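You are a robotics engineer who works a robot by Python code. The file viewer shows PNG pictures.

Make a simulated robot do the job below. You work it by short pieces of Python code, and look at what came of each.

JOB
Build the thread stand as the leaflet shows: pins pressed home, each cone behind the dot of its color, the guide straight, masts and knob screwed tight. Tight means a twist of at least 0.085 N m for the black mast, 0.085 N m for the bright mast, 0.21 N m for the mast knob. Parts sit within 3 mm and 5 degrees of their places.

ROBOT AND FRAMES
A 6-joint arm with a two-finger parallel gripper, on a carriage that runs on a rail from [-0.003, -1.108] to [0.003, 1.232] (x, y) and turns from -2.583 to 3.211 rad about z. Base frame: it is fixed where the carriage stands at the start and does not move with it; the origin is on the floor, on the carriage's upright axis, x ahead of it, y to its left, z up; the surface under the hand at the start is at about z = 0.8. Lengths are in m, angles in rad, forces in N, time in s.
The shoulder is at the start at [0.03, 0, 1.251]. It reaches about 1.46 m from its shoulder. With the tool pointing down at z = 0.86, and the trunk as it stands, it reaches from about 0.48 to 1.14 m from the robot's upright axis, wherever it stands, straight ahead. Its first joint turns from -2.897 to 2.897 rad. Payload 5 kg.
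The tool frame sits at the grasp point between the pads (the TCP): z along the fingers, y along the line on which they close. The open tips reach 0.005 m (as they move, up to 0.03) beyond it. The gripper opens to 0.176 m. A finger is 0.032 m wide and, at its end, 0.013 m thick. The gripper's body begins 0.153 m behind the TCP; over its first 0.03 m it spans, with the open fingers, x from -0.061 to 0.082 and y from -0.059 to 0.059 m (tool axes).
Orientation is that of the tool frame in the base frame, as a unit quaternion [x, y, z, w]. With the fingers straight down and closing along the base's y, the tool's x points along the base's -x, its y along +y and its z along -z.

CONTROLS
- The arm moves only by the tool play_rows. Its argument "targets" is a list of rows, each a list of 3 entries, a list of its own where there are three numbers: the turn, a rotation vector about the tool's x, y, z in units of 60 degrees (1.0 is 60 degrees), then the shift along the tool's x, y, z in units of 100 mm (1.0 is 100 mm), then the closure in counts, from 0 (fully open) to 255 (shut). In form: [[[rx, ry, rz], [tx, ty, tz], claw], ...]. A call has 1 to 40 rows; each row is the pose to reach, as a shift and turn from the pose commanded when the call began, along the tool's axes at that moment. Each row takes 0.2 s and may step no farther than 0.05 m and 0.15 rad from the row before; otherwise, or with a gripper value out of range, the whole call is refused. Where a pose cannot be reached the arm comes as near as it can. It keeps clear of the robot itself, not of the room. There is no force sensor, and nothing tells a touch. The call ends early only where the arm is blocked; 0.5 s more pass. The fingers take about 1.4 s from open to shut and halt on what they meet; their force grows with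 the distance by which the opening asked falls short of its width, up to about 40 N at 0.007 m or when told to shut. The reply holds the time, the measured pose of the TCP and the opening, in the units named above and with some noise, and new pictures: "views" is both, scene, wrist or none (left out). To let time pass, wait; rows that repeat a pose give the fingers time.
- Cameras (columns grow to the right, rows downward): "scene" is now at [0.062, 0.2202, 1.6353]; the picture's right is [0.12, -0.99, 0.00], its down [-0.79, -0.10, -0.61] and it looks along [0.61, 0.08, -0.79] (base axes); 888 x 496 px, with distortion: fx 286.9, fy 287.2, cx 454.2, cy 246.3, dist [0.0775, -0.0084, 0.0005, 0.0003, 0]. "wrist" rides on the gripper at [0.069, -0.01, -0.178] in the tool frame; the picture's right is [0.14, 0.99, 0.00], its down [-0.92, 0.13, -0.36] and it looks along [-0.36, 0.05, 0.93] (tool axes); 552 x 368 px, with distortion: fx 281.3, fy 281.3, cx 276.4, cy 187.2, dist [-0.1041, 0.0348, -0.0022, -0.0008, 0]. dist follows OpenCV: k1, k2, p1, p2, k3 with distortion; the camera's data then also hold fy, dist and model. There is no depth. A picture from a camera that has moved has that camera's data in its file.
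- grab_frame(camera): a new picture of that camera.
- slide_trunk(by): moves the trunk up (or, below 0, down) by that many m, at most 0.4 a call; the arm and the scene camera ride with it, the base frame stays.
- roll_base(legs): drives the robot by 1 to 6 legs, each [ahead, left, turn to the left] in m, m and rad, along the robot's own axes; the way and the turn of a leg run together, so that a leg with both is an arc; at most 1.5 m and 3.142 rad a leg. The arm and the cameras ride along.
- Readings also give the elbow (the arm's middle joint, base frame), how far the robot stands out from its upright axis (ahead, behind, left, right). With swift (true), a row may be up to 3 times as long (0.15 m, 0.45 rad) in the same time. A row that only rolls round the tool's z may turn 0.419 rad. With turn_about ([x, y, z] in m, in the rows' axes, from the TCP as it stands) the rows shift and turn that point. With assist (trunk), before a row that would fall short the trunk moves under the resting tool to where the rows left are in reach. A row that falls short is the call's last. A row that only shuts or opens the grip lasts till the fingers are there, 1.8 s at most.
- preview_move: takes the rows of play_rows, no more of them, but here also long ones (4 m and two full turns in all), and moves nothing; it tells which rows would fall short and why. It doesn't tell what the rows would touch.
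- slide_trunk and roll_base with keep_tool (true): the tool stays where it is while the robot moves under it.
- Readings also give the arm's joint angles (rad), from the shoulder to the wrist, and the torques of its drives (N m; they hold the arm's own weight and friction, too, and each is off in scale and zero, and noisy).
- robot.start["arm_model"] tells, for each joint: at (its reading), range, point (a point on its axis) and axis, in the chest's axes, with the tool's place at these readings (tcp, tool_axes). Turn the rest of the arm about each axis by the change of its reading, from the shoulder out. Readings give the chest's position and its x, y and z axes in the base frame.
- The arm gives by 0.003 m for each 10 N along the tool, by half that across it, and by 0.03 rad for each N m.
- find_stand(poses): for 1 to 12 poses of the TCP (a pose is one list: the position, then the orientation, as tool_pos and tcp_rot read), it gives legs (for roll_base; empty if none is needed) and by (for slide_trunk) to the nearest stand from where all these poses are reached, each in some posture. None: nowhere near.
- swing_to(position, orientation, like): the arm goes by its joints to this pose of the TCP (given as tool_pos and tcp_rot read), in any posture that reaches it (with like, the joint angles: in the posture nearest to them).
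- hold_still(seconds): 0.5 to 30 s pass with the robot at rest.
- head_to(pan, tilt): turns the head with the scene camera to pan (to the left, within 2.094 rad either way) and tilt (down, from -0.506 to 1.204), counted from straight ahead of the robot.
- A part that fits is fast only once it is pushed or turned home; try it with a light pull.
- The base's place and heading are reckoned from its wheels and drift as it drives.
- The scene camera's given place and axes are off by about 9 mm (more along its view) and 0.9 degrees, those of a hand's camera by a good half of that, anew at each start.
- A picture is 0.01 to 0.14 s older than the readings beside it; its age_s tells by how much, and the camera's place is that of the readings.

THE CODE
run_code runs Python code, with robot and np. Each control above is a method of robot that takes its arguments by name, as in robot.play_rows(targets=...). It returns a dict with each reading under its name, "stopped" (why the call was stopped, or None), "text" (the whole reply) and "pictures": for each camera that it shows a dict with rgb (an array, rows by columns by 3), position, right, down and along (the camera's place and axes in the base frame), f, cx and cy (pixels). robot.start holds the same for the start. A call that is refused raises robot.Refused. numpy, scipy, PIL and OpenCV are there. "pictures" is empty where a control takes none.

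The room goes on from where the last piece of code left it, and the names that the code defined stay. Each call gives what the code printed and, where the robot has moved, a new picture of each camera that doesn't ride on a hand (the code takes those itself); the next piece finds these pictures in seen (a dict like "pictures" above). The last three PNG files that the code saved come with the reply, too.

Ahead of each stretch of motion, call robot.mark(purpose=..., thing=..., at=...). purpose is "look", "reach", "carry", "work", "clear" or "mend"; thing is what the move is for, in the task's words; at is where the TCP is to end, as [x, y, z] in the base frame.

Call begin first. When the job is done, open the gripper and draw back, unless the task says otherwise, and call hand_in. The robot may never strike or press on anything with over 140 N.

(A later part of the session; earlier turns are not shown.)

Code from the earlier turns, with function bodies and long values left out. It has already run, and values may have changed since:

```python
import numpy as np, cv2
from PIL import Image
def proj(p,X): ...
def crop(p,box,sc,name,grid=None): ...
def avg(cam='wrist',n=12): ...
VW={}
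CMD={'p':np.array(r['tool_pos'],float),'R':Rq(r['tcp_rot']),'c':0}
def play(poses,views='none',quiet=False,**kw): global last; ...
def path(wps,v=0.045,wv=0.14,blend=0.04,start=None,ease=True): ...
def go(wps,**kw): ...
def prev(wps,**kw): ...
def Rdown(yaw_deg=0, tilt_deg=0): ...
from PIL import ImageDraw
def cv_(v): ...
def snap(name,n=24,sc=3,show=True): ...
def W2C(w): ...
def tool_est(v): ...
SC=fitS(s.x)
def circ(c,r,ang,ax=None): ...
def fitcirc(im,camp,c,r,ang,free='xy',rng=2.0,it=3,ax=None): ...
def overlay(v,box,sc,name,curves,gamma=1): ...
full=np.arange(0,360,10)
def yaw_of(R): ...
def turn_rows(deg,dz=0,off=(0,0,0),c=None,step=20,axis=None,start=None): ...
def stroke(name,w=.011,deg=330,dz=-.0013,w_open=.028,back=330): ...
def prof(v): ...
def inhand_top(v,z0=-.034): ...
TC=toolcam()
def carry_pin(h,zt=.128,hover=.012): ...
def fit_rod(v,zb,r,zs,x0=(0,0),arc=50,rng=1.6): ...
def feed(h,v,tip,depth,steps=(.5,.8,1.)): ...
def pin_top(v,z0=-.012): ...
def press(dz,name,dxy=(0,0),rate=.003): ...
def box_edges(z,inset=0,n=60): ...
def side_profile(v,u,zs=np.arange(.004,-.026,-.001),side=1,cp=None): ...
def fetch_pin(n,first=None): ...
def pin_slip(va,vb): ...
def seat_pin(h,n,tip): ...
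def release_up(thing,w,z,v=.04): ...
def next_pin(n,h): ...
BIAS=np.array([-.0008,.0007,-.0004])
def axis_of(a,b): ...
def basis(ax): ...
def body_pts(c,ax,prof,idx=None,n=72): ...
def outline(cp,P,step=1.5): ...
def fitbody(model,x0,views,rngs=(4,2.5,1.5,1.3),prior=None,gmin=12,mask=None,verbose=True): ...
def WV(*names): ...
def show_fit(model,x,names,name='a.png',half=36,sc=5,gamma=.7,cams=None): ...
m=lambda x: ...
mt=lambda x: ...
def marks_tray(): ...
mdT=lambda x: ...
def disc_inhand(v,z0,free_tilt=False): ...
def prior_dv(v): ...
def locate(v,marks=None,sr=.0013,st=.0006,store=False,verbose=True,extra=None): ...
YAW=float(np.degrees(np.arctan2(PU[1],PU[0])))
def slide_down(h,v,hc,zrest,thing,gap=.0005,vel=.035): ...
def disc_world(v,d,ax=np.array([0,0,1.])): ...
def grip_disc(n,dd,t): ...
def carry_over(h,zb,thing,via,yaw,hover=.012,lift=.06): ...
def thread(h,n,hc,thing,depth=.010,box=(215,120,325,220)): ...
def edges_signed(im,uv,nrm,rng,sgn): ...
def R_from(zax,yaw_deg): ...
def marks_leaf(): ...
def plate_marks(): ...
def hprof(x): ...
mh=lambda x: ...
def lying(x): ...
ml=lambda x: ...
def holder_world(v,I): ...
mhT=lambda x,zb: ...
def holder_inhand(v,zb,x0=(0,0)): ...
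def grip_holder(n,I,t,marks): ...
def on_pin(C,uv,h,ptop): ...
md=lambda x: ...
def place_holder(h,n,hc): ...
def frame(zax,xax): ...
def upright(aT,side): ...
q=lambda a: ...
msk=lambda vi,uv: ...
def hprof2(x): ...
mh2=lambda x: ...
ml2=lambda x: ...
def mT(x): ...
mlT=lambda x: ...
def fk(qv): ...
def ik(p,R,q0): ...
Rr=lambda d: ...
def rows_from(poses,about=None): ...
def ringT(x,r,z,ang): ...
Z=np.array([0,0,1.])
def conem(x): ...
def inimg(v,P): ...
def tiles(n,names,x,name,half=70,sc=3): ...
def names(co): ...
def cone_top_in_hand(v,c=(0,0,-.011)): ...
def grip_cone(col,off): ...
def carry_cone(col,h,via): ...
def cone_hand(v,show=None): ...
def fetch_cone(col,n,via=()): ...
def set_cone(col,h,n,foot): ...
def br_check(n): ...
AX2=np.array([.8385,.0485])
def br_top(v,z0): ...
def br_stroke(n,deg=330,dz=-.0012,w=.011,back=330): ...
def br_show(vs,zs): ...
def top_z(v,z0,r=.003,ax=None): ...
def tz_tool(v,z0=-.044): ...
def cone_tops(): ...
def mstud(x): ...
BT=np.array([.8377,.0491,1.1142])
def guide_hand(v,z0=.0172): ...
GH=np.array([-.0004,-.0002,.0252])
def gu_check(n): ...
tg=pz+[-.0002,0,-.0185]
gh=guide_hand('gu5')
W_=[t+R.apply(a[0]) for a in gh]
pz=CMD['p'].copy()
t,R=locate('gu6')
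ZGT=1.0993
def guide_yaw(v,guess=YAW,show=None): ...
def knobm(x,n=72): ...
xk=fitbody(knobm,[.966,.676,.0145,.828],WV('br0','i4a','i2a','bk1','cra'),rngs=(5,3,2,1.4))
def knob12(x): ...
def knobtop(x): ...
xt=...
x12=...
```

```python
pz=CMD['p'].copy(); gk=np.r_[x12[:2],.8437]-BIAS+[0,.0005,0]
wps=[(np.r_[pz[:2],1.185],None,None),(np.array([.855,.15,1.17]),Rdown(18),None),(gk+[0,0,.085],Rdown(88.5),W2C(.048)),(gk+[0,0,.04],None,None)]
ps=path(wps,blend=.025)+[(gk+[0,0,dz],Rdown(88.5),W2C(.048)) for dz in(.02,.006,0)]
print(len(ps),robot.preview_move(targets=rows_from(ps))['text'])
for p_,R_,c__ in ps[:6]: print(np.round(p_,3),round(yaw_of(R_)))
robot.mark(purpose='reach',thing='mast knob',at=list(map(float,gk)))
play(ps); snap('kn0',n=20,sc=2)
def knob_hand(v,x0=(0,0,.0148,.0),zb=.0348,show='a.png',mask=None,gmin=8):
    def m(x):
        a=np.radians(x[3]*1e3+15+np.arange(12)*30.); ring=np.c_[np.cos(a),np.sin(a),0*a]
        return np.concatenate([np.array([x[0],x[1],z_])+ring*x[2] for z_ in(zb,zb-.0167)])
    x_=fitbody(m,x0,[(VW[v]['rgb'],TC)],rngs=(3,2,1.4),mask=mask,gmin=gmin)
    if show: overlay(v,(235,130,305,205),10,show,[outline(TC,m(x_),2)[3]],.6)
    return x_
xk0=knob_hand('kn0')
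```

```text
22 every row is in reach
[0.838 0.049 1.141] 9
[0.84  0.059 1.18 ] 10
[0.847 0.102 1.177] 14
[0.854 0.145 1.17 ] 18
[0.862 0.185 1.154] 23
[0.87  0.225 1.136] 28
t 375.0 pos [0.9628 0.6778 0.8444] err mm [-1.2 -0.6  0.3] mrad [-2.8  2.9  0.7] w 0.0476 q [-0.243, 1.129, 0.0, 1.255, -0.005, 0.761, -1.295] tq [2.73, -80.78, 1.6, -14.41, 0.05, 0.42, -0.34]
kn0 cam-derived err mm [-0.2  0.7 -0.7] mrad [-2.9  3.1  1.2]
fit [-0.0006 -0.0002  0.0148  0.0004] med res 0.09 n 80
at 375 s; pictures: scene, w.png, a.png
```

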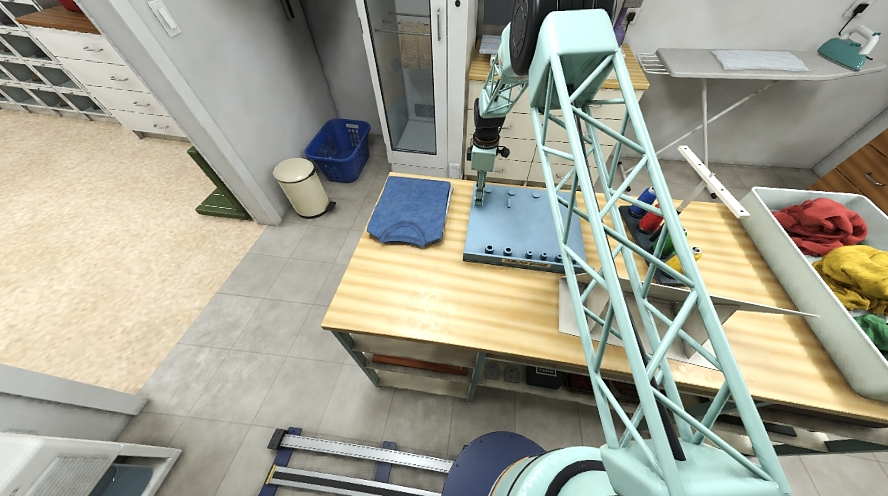

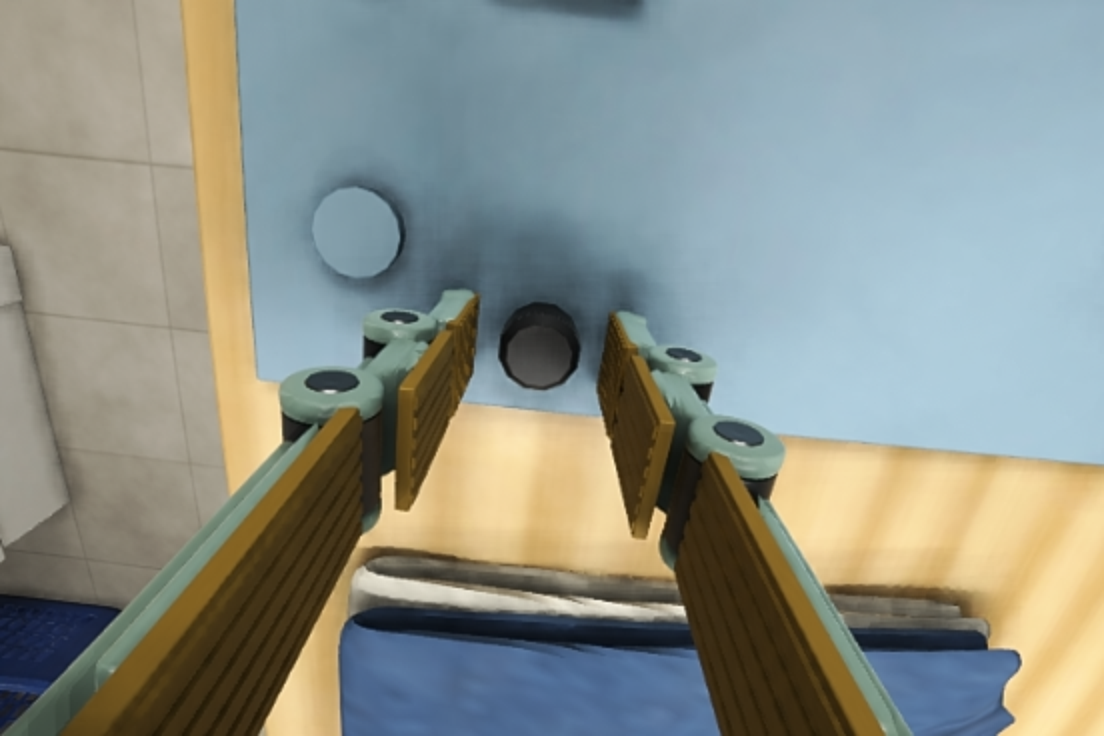

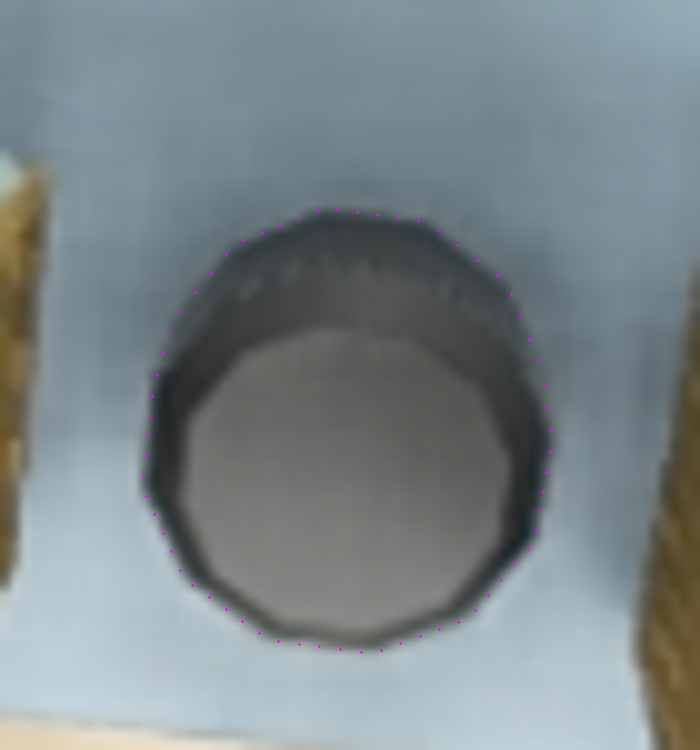

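```python
gp=CMD['p']+CMD['R'].apply([-.0004,0,0])
robot.mark(purpose='reach',thing='mast knob',at=list(map(float,gp)))
play([(gp,CMD['R'],W2C(.038)),(gp,CMD['R'],W2C(.020))])
snap('kn1',n=16,show=False)
msk=lambda vi,uv:(np.abs(uv[:,0]-270)<14)
xk1=knob_hand('kn1',x0=xk0,mask=msk,show='b.png')
if .026<last['gripper_width']<.032:
    tg=np.r_[AX2,1.161]
    wps=[(gp+[0,0,.07],None,None),(np.array([.885,.30,1.14]),Rdown(122),None),(tg+[.003,.045,.028],Rdown(138),None),(tg+[0,0,.014],None,None),(tg,None,None)]
    prev(wps,blend=.04)
    robot.mark(purpose='carry',thing='mast knob',at=list(map(float,tg)))
    go(wps,blend=.04)
    snap('kn2',n=24,sc=2); t,R=locate('kn2'); VW['Skn2']=avg('scene',12); xk2=knob_hand('kn2',x0=xk1,mask=msk); guide_yaw('kn2')
```

```text
t 376.2 pos [0.963  0.6776 0.8442] err mm [-1.  -1.2  0.1] mrad [-2.8  2.9  0.7] w 0.03 q [-0.243, 1.129, 0.0, 1.257, -0.005, 0.757, -1.295] tq [2.05, -80.0, 1.08, -13.86, 0.19, 0.38, -0.24]
kn1 cam-derived err mm [-0.   0.  -0.9] mrad [-2.6  1.7  1.1]
fit [-0.0008 -0.0001  0.0148  0.0001] med res 0.08 n 37
19 every row is in reach
t 380.5 pos [0.8361 0.0476 1.1615] err mm [-2.4 -0.9  0.5] mrad [ 3.  -3.3  1. ] w 0.03 q [0.461, 0.742, 0.0, 1.372, 0.002, 1.028, -2.868] tq [3.4, -68.64, 1.18, -17.38, 0.26, 0.59, -0.43]
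kn2 cam-derived err mm [-1.6  0.1  0. ] mrad [ 0.7  0.1 -0. ]
kn2 ['db', 'dr', 'dg', 'dy'] res 0.07 tool [0.8362 0.0484 1.1607] vs cmd mm [-2.25 -0.09 -0.29] mrad [ 2.7 -1.2 -0.1] vs prior [ 0.1  0.7 -0.1 -0.4  0.1  0.4]
fit [-0.0008 -0.0002  0.0147  0.0002] med res 0.08 n 37
  hole -0.135 r 3.62 res 0.42 dist 133.2 yaw off 0.97
  hole -0.055 r 4.1 res 0.24 dist 54.4 yaw off 0.74
  hole 0.055 r 3.87 res 0.07 dist 53.6 yaw off 1.35
  hole 0.135 r 3.8 res 0.09 dist 133.8 yaw off 0.69
at 380 s; pictures: scene, b.png, w.png, a.png
```

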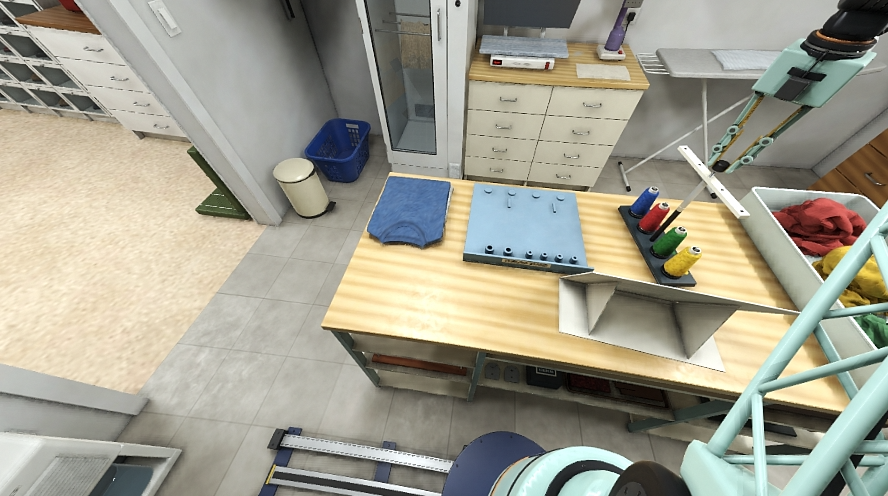

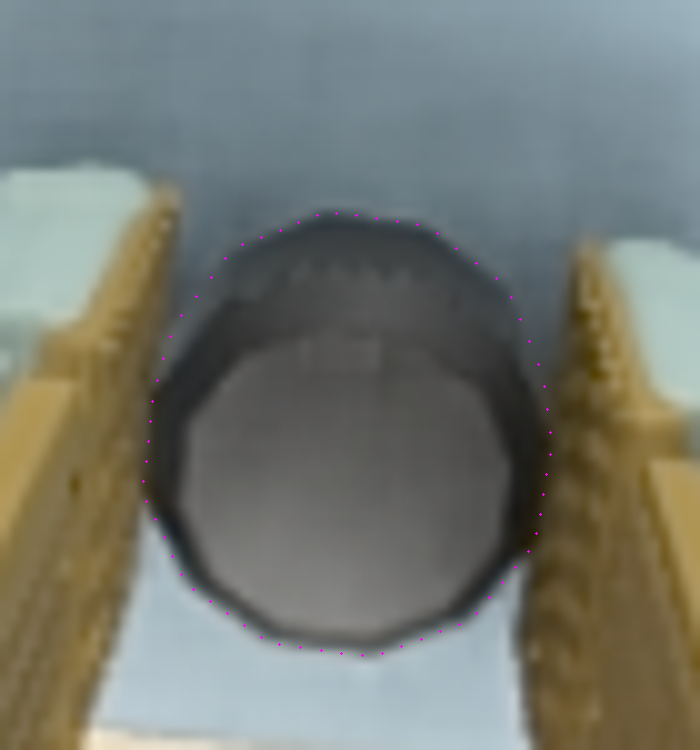

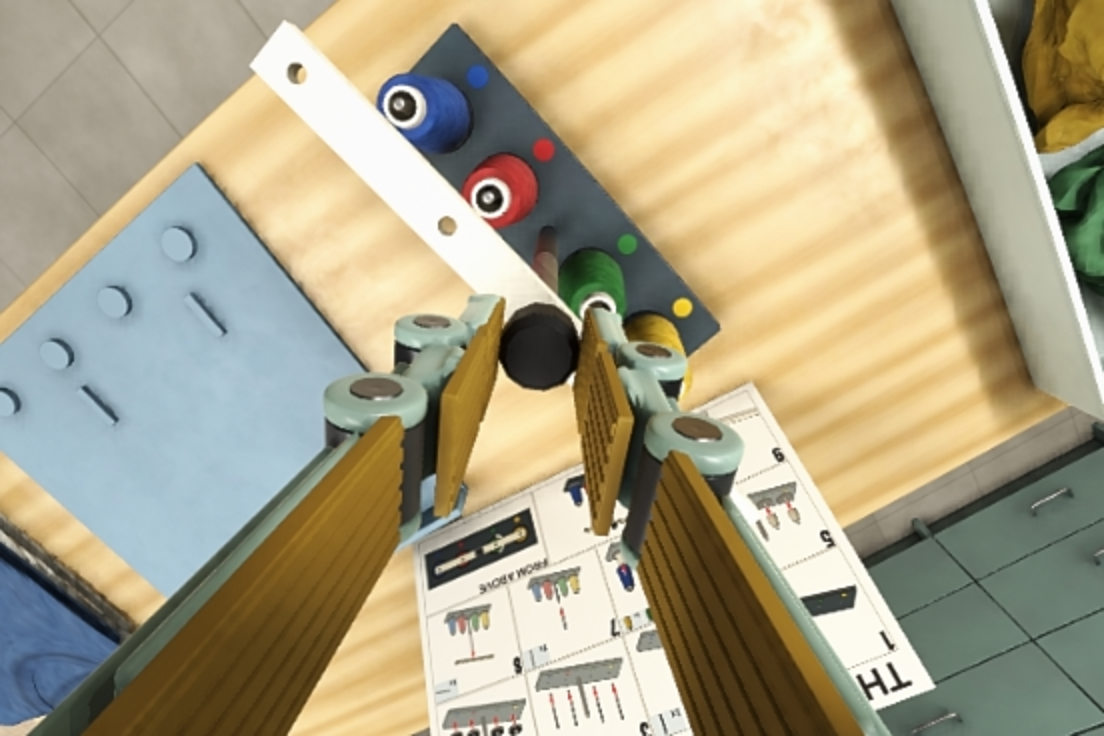

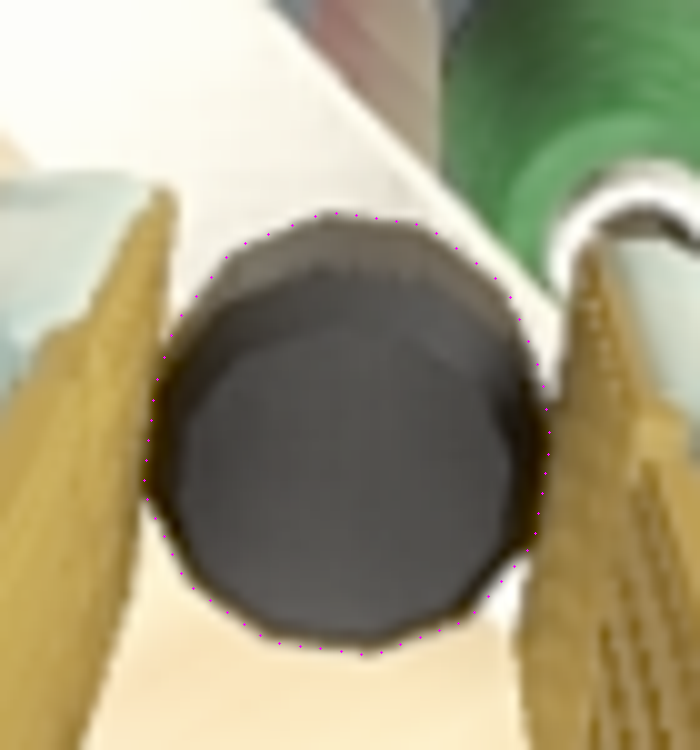

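```python
KB=np.array([-.0008,-.0002,.0348])
e=BT-(t+R.apply(KB)); print(e*1e3)
pz=CMD['p'].copy(); exy=e[:2]*.75; tg=pz+np.r_[exy,e[2]+.002]
robot.mark(purpose='carry',thing='mast knob',at=list(map(float,tg)))
play([(pz+np.r_[exy,e[2]*.4],CMD['R'],CMD['c']),(tg,CMD['R'],CMD['c'])])
def kn_check(n,x0=None,gy=False):
    snap(n,n=20,show=False); t,R=locate(n); x_=knob_hand(n,x0=xk2 if x0 is None else x0,mask=msk); print('stud-knob mm',(BT-(t+R.apply(np.r_[x_[:2],KB[2]])))*1e3)
    VW['S'+n]=avg('scene',12); Is=crop(255*(VW['S'+n]['rgb']/255)**.7,(695,150,735,190),20,'b.png'); d=ImageDraw.Draw(Is)
    for P_ in (circ(t+R.apply(KB),.0148,full),circ(BT,.004,full),circ(np.r_[BT[:2],ZGT],.0045,full)):
        for u in proj(SC,P_): X_,Y_=(u[0]-695+.5)*20,(u[1]-150+.5)*20; d.ellipse([X_-1,Y_-1,X_+1,Y_+1],fill=(255,0,255))
    Is.save('b.png')
    if gy: guide_yaw(n)
    return t,R
t,R=kn_check('kn3',gy=True)
```

```text
[  1.8723  -0.0908 -11.7163]
t 381.3 pos [0.8385 0.0479 1.1508] err mm [-1.4 -0.5 -0.5] mrad [ 1.2 -2.6  1. ] w 0.03 q [0.459, 0.752, 0.0, 1.375, 0.0, 1.014, -2.864] tq [0.57, -68.57, 0.87, -15.71, 0.23, 0.22, -0.36]
kn3 cam-derived err mm [-0.8 -0.1 -0.6] mrad [ 0.3  1.6 -1.8]
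kn3 ['db', 'dr', 'dg', 'dy', 'Lr'] res 0.19 tool [0.8385 0.0484 1.1505] vs cmd mm [-1.4  -0.   -0.78] mrad [ 1.8  0.1 -1.3] vs prior [ 0.4  0.9 -0.5 -0.4  0.1  0.7]
fit [-0.0008 -0.0002  0.0147 -0.0001] med res 0.09 n 37
stud-knob mm [-0.3202 -0.0705 -1.5086]
  hole -0.135 r 2.88 res 0.38 dist 136.0 yaw off 1.51
  hole -0.055 r 3.7 res 0.51 dist 54.7 yaw off -1.13
  hole 0.055 r 3.9 res 0.06 dist 53.9 yaw off 0.97
  hole 0.135 r 3.88 res 0.09 dist 134.1 yaw off 0.56
at 381 s; pictures: scene, a.png, b.png
```

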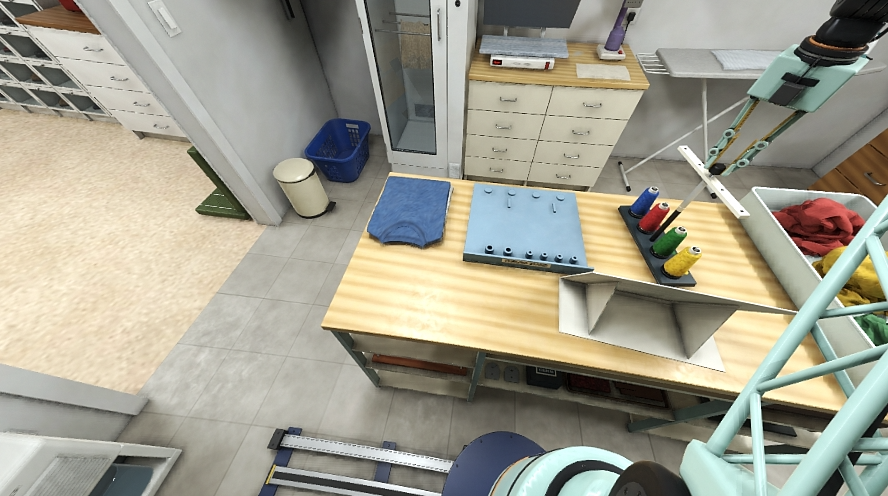

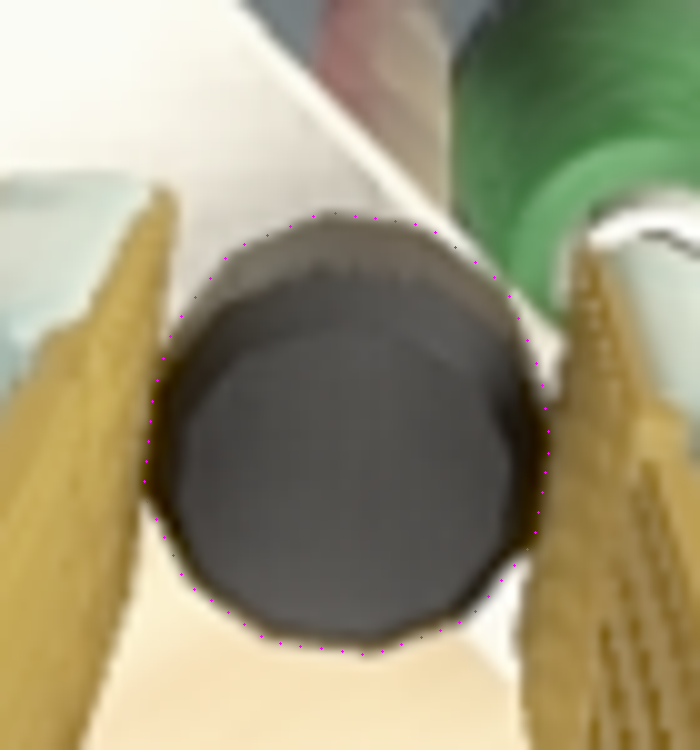

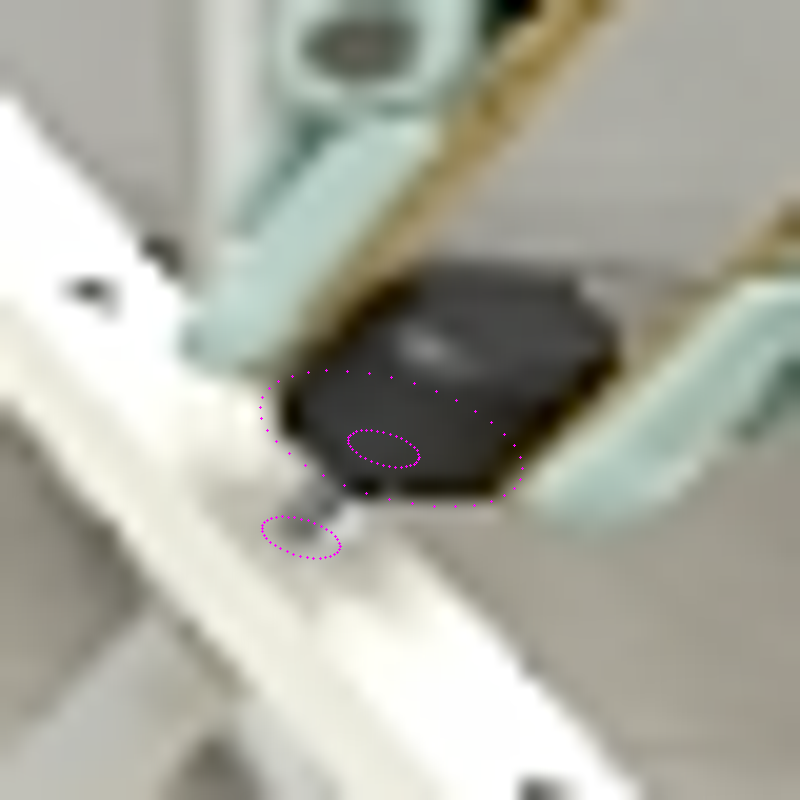

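```python
pz=CMD['p'].copy(); e=np.array([-.0002,0,0])
robot.mark(purpose='carry',thing='mast knob',at=list(map(float,pz+e+[0,0,-.0075])))
play([(pz+e+[0,0,dz],CMD['R'],CMD['c']) for dz in(-.002,-.0045,-.0075)])
t,R=kn_check('kn4')
```

```text
t 382.2 pos [0.8402 0.048  1.1436] err mm [ 0.5 -0.4 -0.2] mrad [ 1.2 -2.6  1. ] w 0.03 q [0.459, 0.757, 0.0, 1.381, 0.0, 1.004, -2.864] tq [1.79, -69.81, 0.91, -16.0, 0.04, 0.31, -0.37]
kn4 cam-derived err mm [-0.7 -1.3 -0. ] mrad [ 0.8  0.3 -2. ]
kn4 ['db', 'dr', 'dg', 'dy'] res 0.08 tool [0.8388 0.0482 1.1432] vs cmd mm [-0.93 -0.22 -0.59] mrad [ 2.2 -0.2 -1.3] vs prior [ 0.6  1.3 -0.4 -1.   0.5  0.4]
fit [-0.0008 -0.0002  0.0147  0.0003] med res 0.09 n 37
stud-knob mm [-0.6186  0.1181  5.8018]
at 382 s; pictures: scene, a.png, b.png
```

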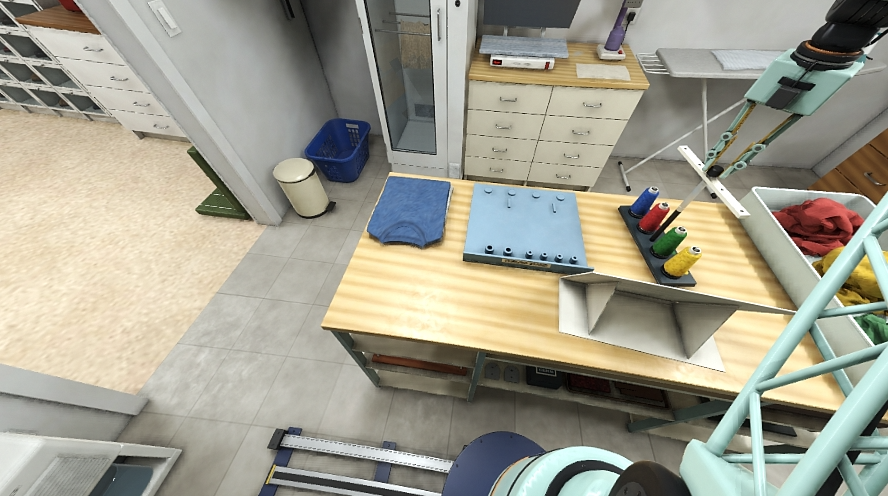

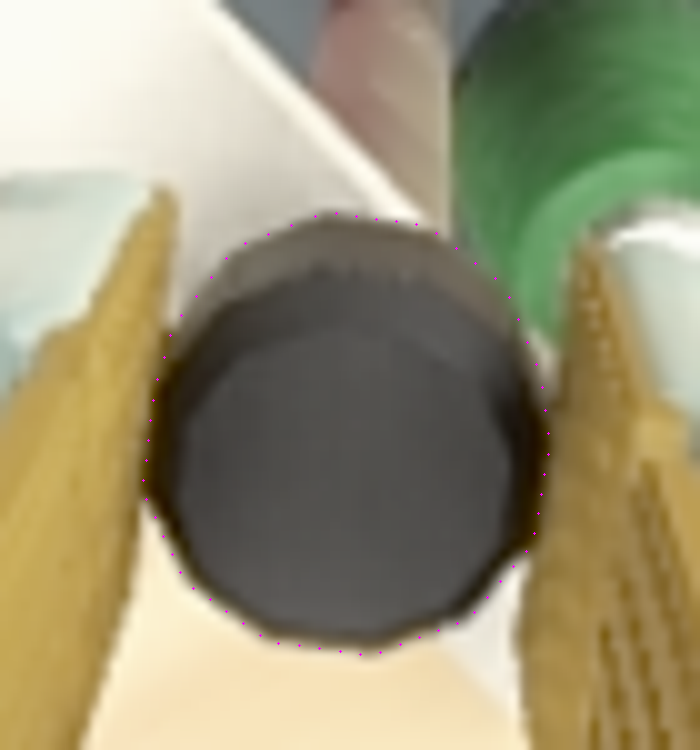

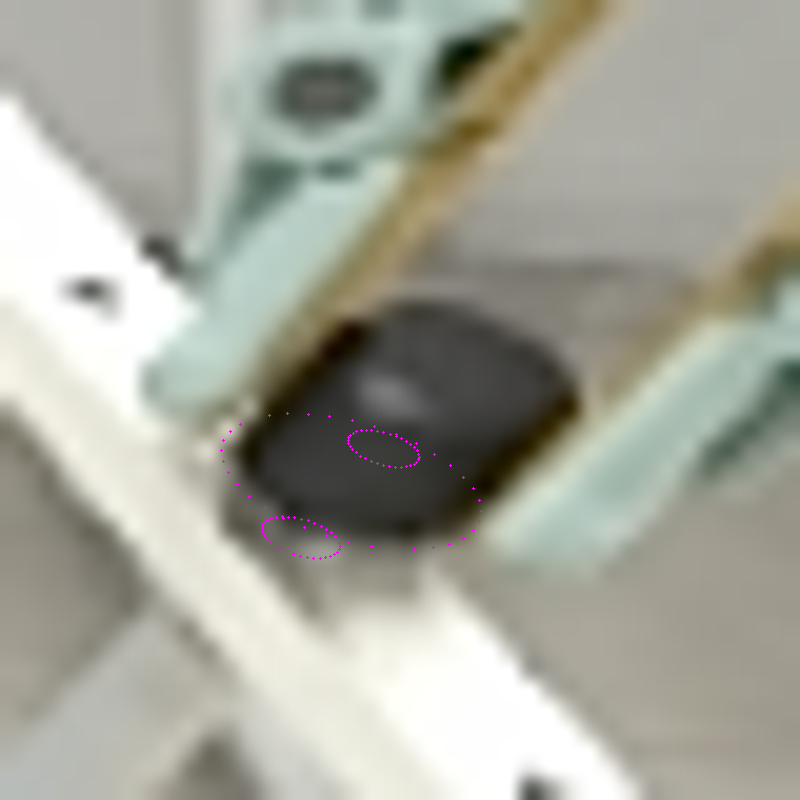

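```python
pz=CMD['p'].copy(); e=np.array([-.0004,0,0])
robot.mark(purpose='work',thing='mast knob',at=list(map(float,pz+e+[0,0,-.006])))
play([(pz+e+[0,0,dz],CMD['R'],CMD['c']) for dz in(-.002,-.004,-.006)])
t,R=kn_check('kn5',gy=True)
```

```text
t 382.9 pos [0.8378 0.0474 1.1418] err mm [-1.5 -1.   4. ] mrad [ 1.2 -2.6  1. ] w 0.03 q [0.459, 0.759, 0.0, 1.384, -0.002, 0.997, -2.862] tq [0.02, -65.37, 0.12, -14.75, 0.57, 0.25, -0.37]
kn5 cam-derived err mm [-1.1  1.6  3.2] mrad [ 0.5  0.8 -1.9]
kn5 ['db', 'dr', 'dg', 'dy', 'Lr'] res 0.17 tool [0.838  0.0487 1.1404] vs cmd mm [-1.26  0.31  2.59] mrad [ 1.2 -1.1 -1.6] vs prior [-0.3  0.1 -0.7 -0.1 -0.1 -0.1]
fit [-0.0008 -0.0002  0.0147  0.0002] med res 0.08 n 37
stud-knob mm [ 0.0759 -0.3109  8.6239]
  hole -0.135 r 2.89 res 0.32 dist 134.4 yaw off 1.82
  hole -0.055 r 3.93 res 0.42 dist 53.3 yaw off -1.93
  hole 0.055 r 3.91 res 0.09 dist 54.1 yaw off 1.02
  hole 0.135 r 3.88 res 0.07 dist 134.4 yaw off 0.52
at 383 s; pictures: scene, a.png, b.png
```

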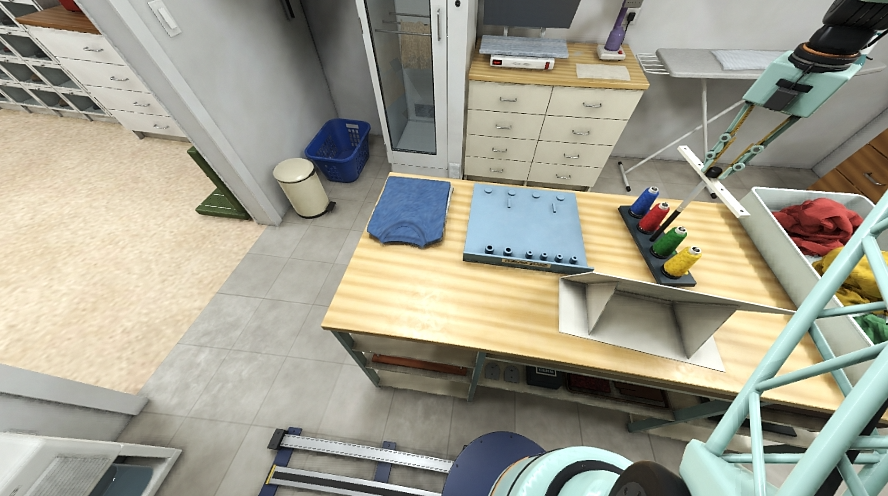

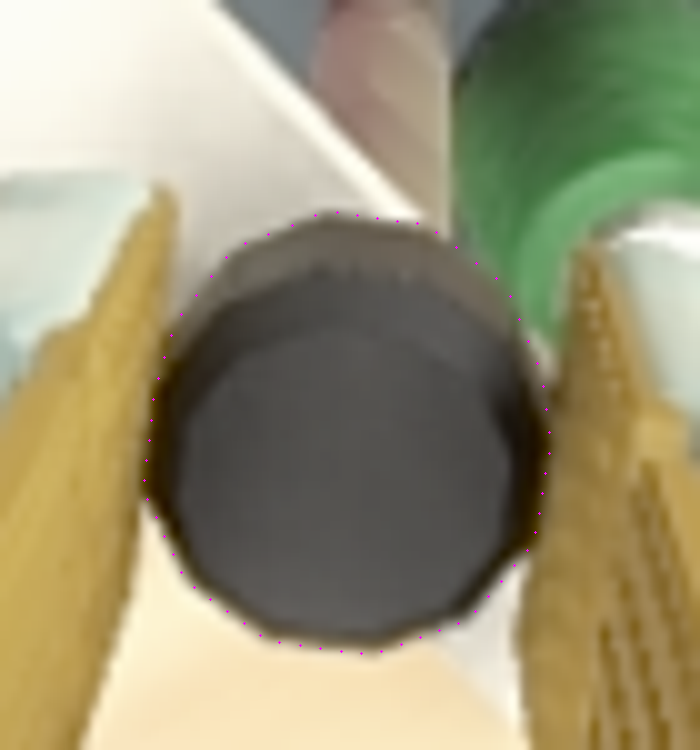

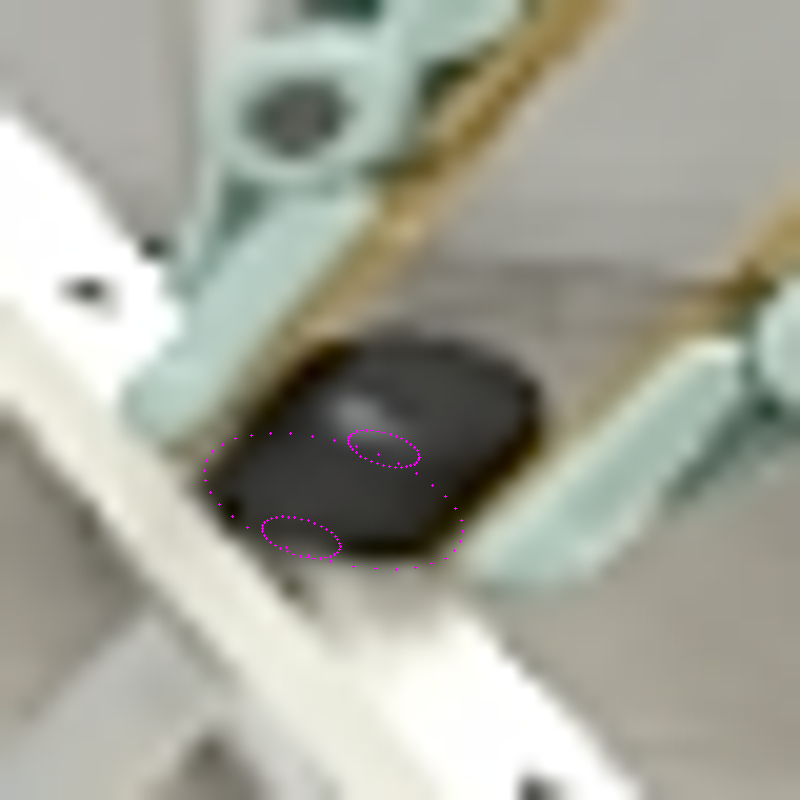

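```python
AX3=np.array([.8386,.0488])
ps=turn_rows(330,dz=-.0008,off=(-.0007,-.0002,0),axis=AX3)
robot.mark(purpose='work',thing='mast knob',at=list(map(float,ps[-1][0])))
play(ps); t,R=kn_check('kn6',gy=True)
```

```text
t 387.2 pos [0.8378 0.0493 1.141 ] err mm [-1.4  0.8  4. ] mrad [ 6.  -0.6 -1. ] w 0.03 q [0.461, 0.761, 0.0, 1.384, 0.005, 0.998, 2.89] tq [-0.17, -64.99, 1.48, -14.24, 0.51, 0.14, -0.35]
kn6 cam-derived err mm [-1.1 -0.6  2.3] mrad [ 4.   0.2 -0.7]
kn6 ['db', 'dr', 'dg'] res 0.06 tool [0.8383 0.0488 1.1391] vs cmd mm [-0.91  0.34  2.1 ] mrad [ 5.8 -0.9 -0.7] vs prior [ 0.1 -0.3  0.6  0.2  0.1 -0.1]
fit [-0.0008 -0.0001  0.0147  0.0007] med res 0.09 n 38
stud-knob mm [ 0.06   -0.1813  9.9106]
  hole -0.135 r 3.59 res 0.14 dist 137.2 yaw off 0.04
  hole -0.055 r 3.37 res 0.14 dist 57.2 yaw off -0.19
  hole 0.055 r 3.55 res 0.25 dist 53.7 yaw off 0.56
at 387 s; pictures: scene, a.png, b.png
```

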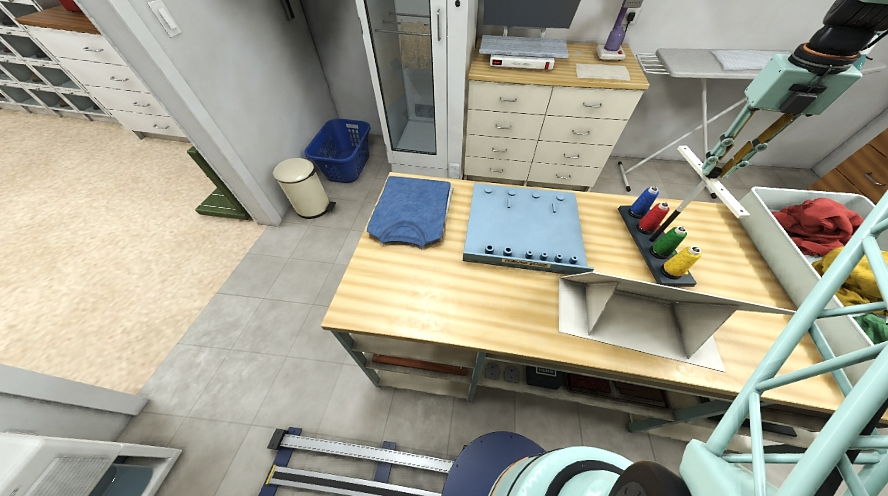

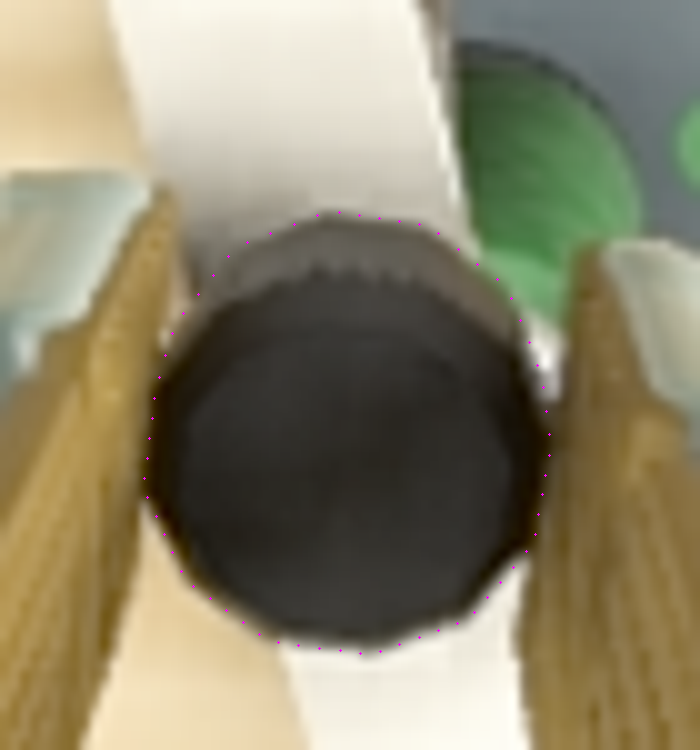

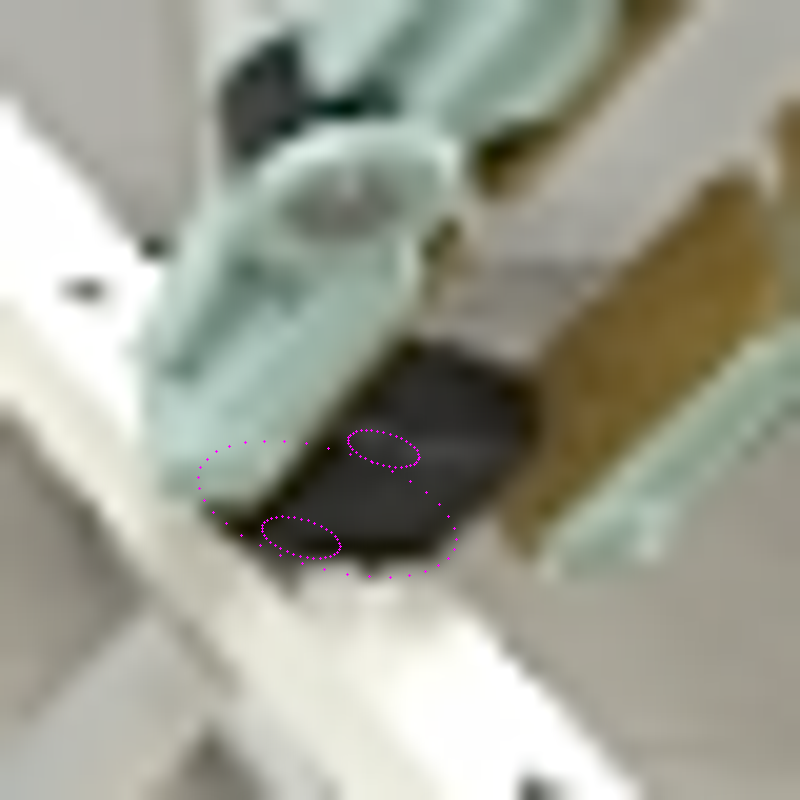

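```python
def knob_z(v,z0):
    t,R=tool_est(v)
    def m(x):
        a=np.radians(x[2]*1e3+15+np.arange(12)*30.); ring=np.c_[np.cos(a),np.sin(a),0*a]
        c=R.inv().apply(np.r_[BT[:2],x[1]]-t)+[0,x[0],0]
        return np.concatenate([c+[0,0,z_]+ring*.0148 for z_ in(0,-.0167)])
    best=None
    x_=fitbody(m,[0,z0,0],[(VW[v]['rgb'],TC)],rngs=(2.5,1.6,1.3),gmin=10,verbose=False)
    print(v,'knob bottom z',round(x_[1],5),'lat',round(x_[0]*1e3,2),'phase',round(x_[2]*1e3,1),'tool z',round(t[2],4))
    overlay(v,(235,130,305,205),8,'a.png',[outline(TC,m(x_),2)[3]],.6); return x_
def kn_rewind(n,z0,lift=0,back=330):
    robot.mark(purpose='work',thing='mast knob',at=list(map(float,np.r_[AX3,CMD['p'][2]+lift])))
    c=W2C(.042); st=(CMD['p']+[0,0,lift],CMD['R'],c)
    play([st]+turn_rows(-back,c=c,step=23.5,axis=AX3,start=st),quiet=True); snap(n+'a',n=20,show=False); locate(n+'a'); VW['S'+n]=avg('scene',12); guide_yaw(n+'a'); return knob_z(n+'a',z0)
def kn_turn(n,deg=330,dz=-.0012,w=.023):
    st=(CMD['p'],CMD['R'],W2C(w)); ps=[st]+turn_rows(deg,dz=dz,start=st)
    robot.mark(purpose='work',thing='mast knob',at=list(map(float,ps[-1][0])))
    play(ps); snap(n+'b',n=16,show=False); locate(n+'b')
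knob_z('kn5',1.1056)
kn_rewind('kn7',1.1045,lift=.0028); kn_turn('kn7')
kn_rewind('kn8',1.1033)
def sc_strip(vs,box=(700,160,730,186),sc=10,f='b.png'):
    Image.fromarray(np.hstack([np.array(crop(255*(VW[v]['rgb']/255)**.7,box,sc,'/tmp/t.png')) for v in vs])).save(f)
sc_strip(['Skn5','Skn7','Skn8'],sc=14)
```

```text
kn5 knob bottom z 1.10618 lat -0.23 phase 0.6 tool z 1.1404
kn7a cam-derived err mm [-0.8 -0.   0.4] mrad [-1.7  3.9  3.7]
kn7a ['db', 'dr', 'dg', 'dy'] res 0.05 tool [0.8379 0.0491 1.1396] vs cmd mm [-0.67  0.26 -0.21] mrad [-1.   2.7  2.7] vs prior [-0.2 -0.2 -0.2  0.1 -0.2 -0.3]
  hole -0.135 r 3.36 res 0.46 dist 134.2 yaw off -0.01
  hole -0.055 r 4.22 res 0.33 dist 56.3 yaw off -0.67
  hole 0.055 r 3.92 res 0.12 dist 53.6 yaw off 1.34
  hole 0.135 r 3.83 res 0.1 dist 134.2 yaw off 0.67
kn7a knob bottom z 1.10616 lat 0.05 phase -1.2 tool z 1.1396
t 396.6 pos [0.8376 0.0492 1.1389] err mm [-1.   0.4  0.3] mrad [-2.   0.2  3.1] w 0.0291 q [0.457, 0.759, 0.0, 1.389, -0.003, 0.993, 2.896] tq [0.73, -68.8, 1.13, -15.73, 0.18, 0.33, -0.31]
kn7b cam-derived err mm [0.5 1.  0. ] mrad [-2.1  1.7  0.3]
kn7b ['db', 'dr', 'dg'] res 0.06 tool [0.8382 0.0494 1.138 ] vs cmd mm [-0.44  0.61 -0.54] mrad [-1.8  1.1  1.4] vs prior [-0.4  0.5  0.1 -0.3 -0.2  0.2]
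kn8a cam-derived err mm [-0.8  0.8  1.3] mrad [-0.4  2.9  9.1]
kn8a ['db', 'dr', 'dg', 'dy', 'Lr'] res 0.09 tool [0.8384 0.0494 1.1382] vs cmd mm [-0.22  0.61 -0.36] mrad [-0.2  1.5  8.1] vs prior [-0.1 -0.8  1.3  0.5 -0.1 -0.1]
  hole -0.135 r 3.16 res 0.39 dist 135.1 yaw off 0.17
  hole -0.055 r 3.83 res 0.37 dist 55.5 yaw off 0.49
  hole 0.055 r 3.93 res 0.09 dist 54.2 yaw off 1.2
  hole 0.135 r 3.88 res 0.05 dist 134.6 yaw off 0.63
kn8a knob bottom z 1.10425 lat -0.5 phase -0.2 tool z 1.1382
at 401 s; pictures: scene, a.png, t.png, b.png
```

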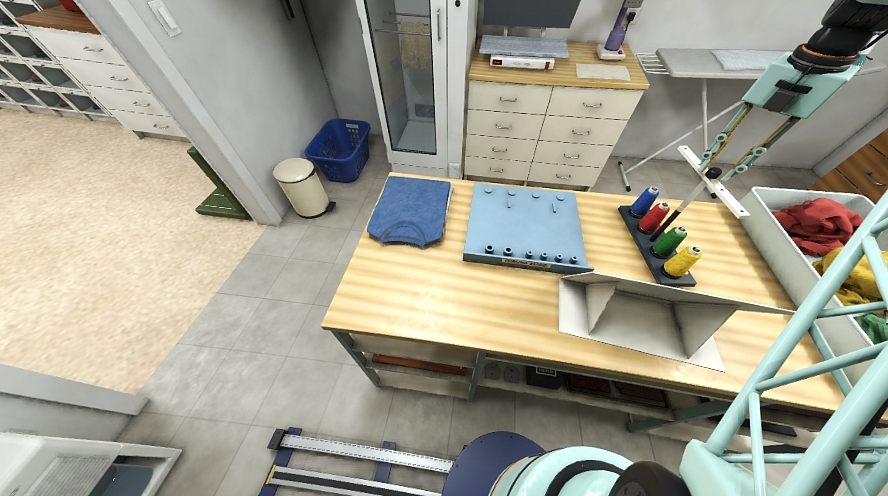

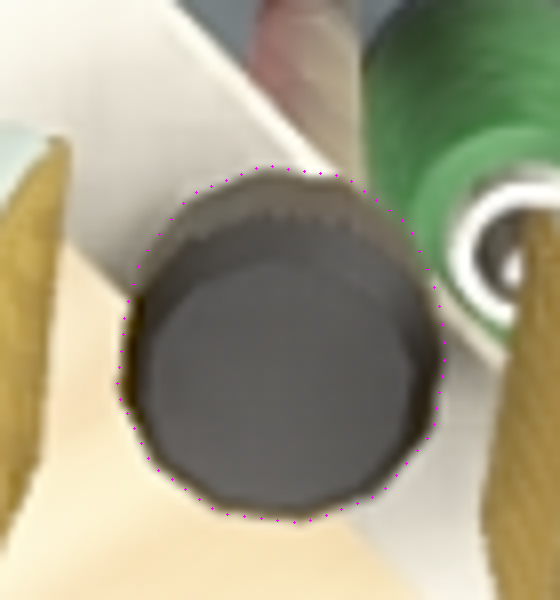

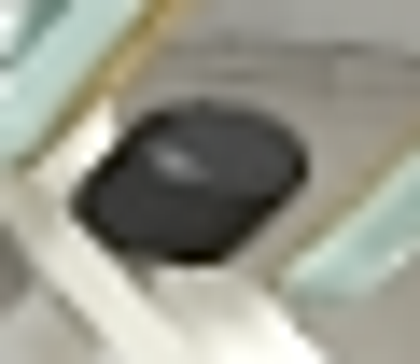

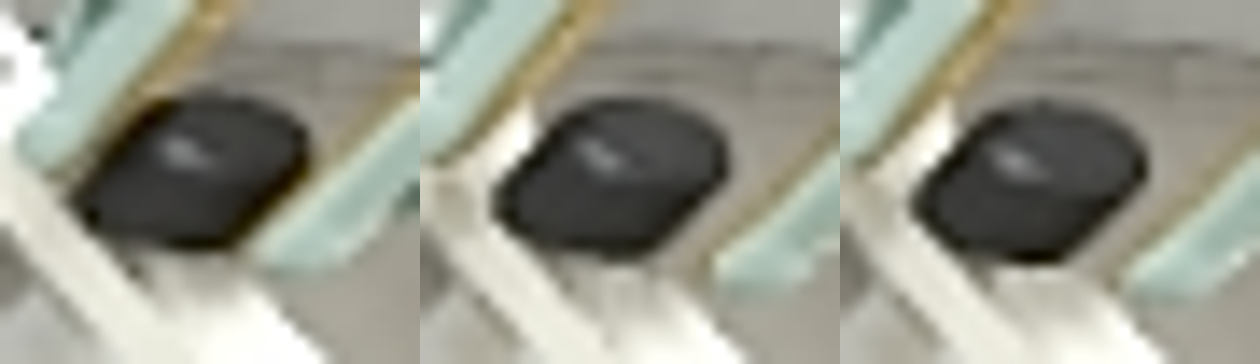

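```python
def sc_knob(v,z0):
    m=lambda x:body_pts(np.array([BT[0],BT[1]+x[1],x[0]]),Z,[(.0146,0),(.0146,.0165),(.012,.020)])
    x_=fitbody(lambda x:m([x[0],0]),[z0],[(VW[v]['rgb'],SC)],rngs=(2,1.5,1.2),verbose=False,gmin=10); return round(x_[0],5)
def sc_guide(v,y0=0.):
    def m(x):
        a=np.radians(YAW+x[0]*1e3); d_=np.array([np.cos(a),np.sin(a),0]); n_=np.array([-d_[1],d_[0],0])
        return np.array([np.r_[BT[:2],ZGT]+[0,x[1],x[2]]+d_*s1*.15+n_*s2*.011-[0,0,s3*.008] for s1 in(-1,1) for s2 in(-1,1) for s3 in(0,1)])
    c=proj(SC,np.r_[BT[:2],ZGT]).ravel()
    x_=fitbody(m,[y0*1e-3,0,0],[(VW[v]['rgb'],SC)],rngs=(2,1.5,1.2),verbose=False,gmin=10,mask=lambda vi,uv:np.linalg.norm(uv-c,axis=1)>18,prior=lambda x:x[1:]/.003*.3)
    return np.round(x_*1e3,2)
for v in('Skn5','Skn7','Skn8'): print(v,sc_knob(v,1.105),sc_guide(v))
kn_turn('kn8'); kn_rewind('kn9',1.103); print(sc_knob('Skn9',1.104),sc_guide('Skn9'))
kn_turn('kn9'); kn_rewind('kn10',1.102); print(sc_knob('Skn10',1.103),sc_guide('Skn10'))
sc_strip(['Skn8','Skn9','Skn10'],sc=14)
```

```text
Skn5 1.10452 [0.58 2.96 1.66]
Skn7 1.10353 [0.19 2.02 1.21]
Skn8 1.10271 [0.27 2.47 1.5 ]
t 406.4 pos [0.8376 0.0484 1.138 ] err mm [-1.  -0.4  0.6] mrad [ 0.  0. -5.] w 0.0296 q [0.459, 0.761, 0.0, 1.389, 0.0, 0.991, 2.899] tq [1.72, -69.1, 0.68, -16.18, 0.23, 0.31, -0.56]
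kn8b cam-derived err mm [-1.6 -0.8 -0.2] mrad [ 0.6  1.8 -5.1]
kn8b ['db', 'dr', 'dg'] res 0.1 tool [0.8377 0.0489 1.1369] vs cmd mm [-0.94  0.13 -0.44] mrad [ 1.7  0.3 -5.5] vs prior [ 0.7 -0.3  0.   0.2  0.6  0.2]
kn9a cam-derived err mm [-1.5  1.3  0.5] mrad [0.8 1.9 3.9]
kn9a ['db', 'dr', 'dg', 'dy', 'Lr'] res 0.13 tool [0.8377 0.0498 1.1378] vs cmd mm [-0.89  0.98  0.37] mrad [1.7 0.9 4.6] vs prior [ 0.2 -0.7 -0.6  0.6  0.   0.2]
  hole -0.135 r 3.51 res 0.49 dist 136.7 yaw off -0.36
  hole -0.055 r 3.87 res 0.42 dist 55.8 yaw off 0.0
  hole 0.055 r 3.91 res 0.1 dist 54.1 yaw off 1.38
  hole 0.135 r 3.89 res 0.07 dist 134.4 yaw off 0.71
kn9a knob bottom z 1.10343 lat -0.45 phase 0.1 tool z 1.1378
1.10156 [0.31 2.61 1.59]
t 415.9 pos [0.8377 0.0474 1.1376] err mm [-0.9 -1.4  1.4] mrad [2.4 3.8 1.2] w 0.0299 q [0.459, 0.763, 0.0, 1.386, 0.002, 0.995, 2.892] tq [1.61, -69.57, 1.51, -16.38, 0.38, 0.18, -0.13]
kn9b cam-derived err mm [-0.2 -0.1  0.2] mrad [2.3 3.5 1.1]
kn9b ['db', 'dr', 'dg'] res 0.07 tool [0.838  0.0489 1.1362] vs cmd mm [-0.58  0.14 -0.  ] mrad [4.  3.6 0.9] vs prior [ 1.   0.3  0.2 -0.2  0.7  0.1]
kn10a cam-derived err mm [-0.7  0.4  0.5] mrad [-1.3 -1.4  6.8]
kn10a ['db', 'dr', 'dg', 'dy', 'Lr'] res 0.04 tool [0.8381 0.0486 1.136 ] vs cmd mm [-0.51 -0.18 -0.17] mrad [ 0.6 -0.9  6.7] vs prior [ 0.5  0.1  0.1 -0.   0.3  0. ]
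  hole -0.135 r 3.37 res 0.43 dist 134.5 yaw off 0.44
  hole -0.055 r 4.28 res 0.45 dist 55.6 yaw off -1.54
  hole 0.055 r 3.94 res 0.09 dist 54.0 yaw off 0.67
  hole 0.135 r 3.88 res 0.06 dist 134.4 yaw off 0.45
kn10a knob bottom z 1.10137 lat -0.09 phase 0.1 tool z 1.136
1.10059 [0.35 2.41 1.72]
at 421 s; pictures: scene, a.png, t.png, b.png
```

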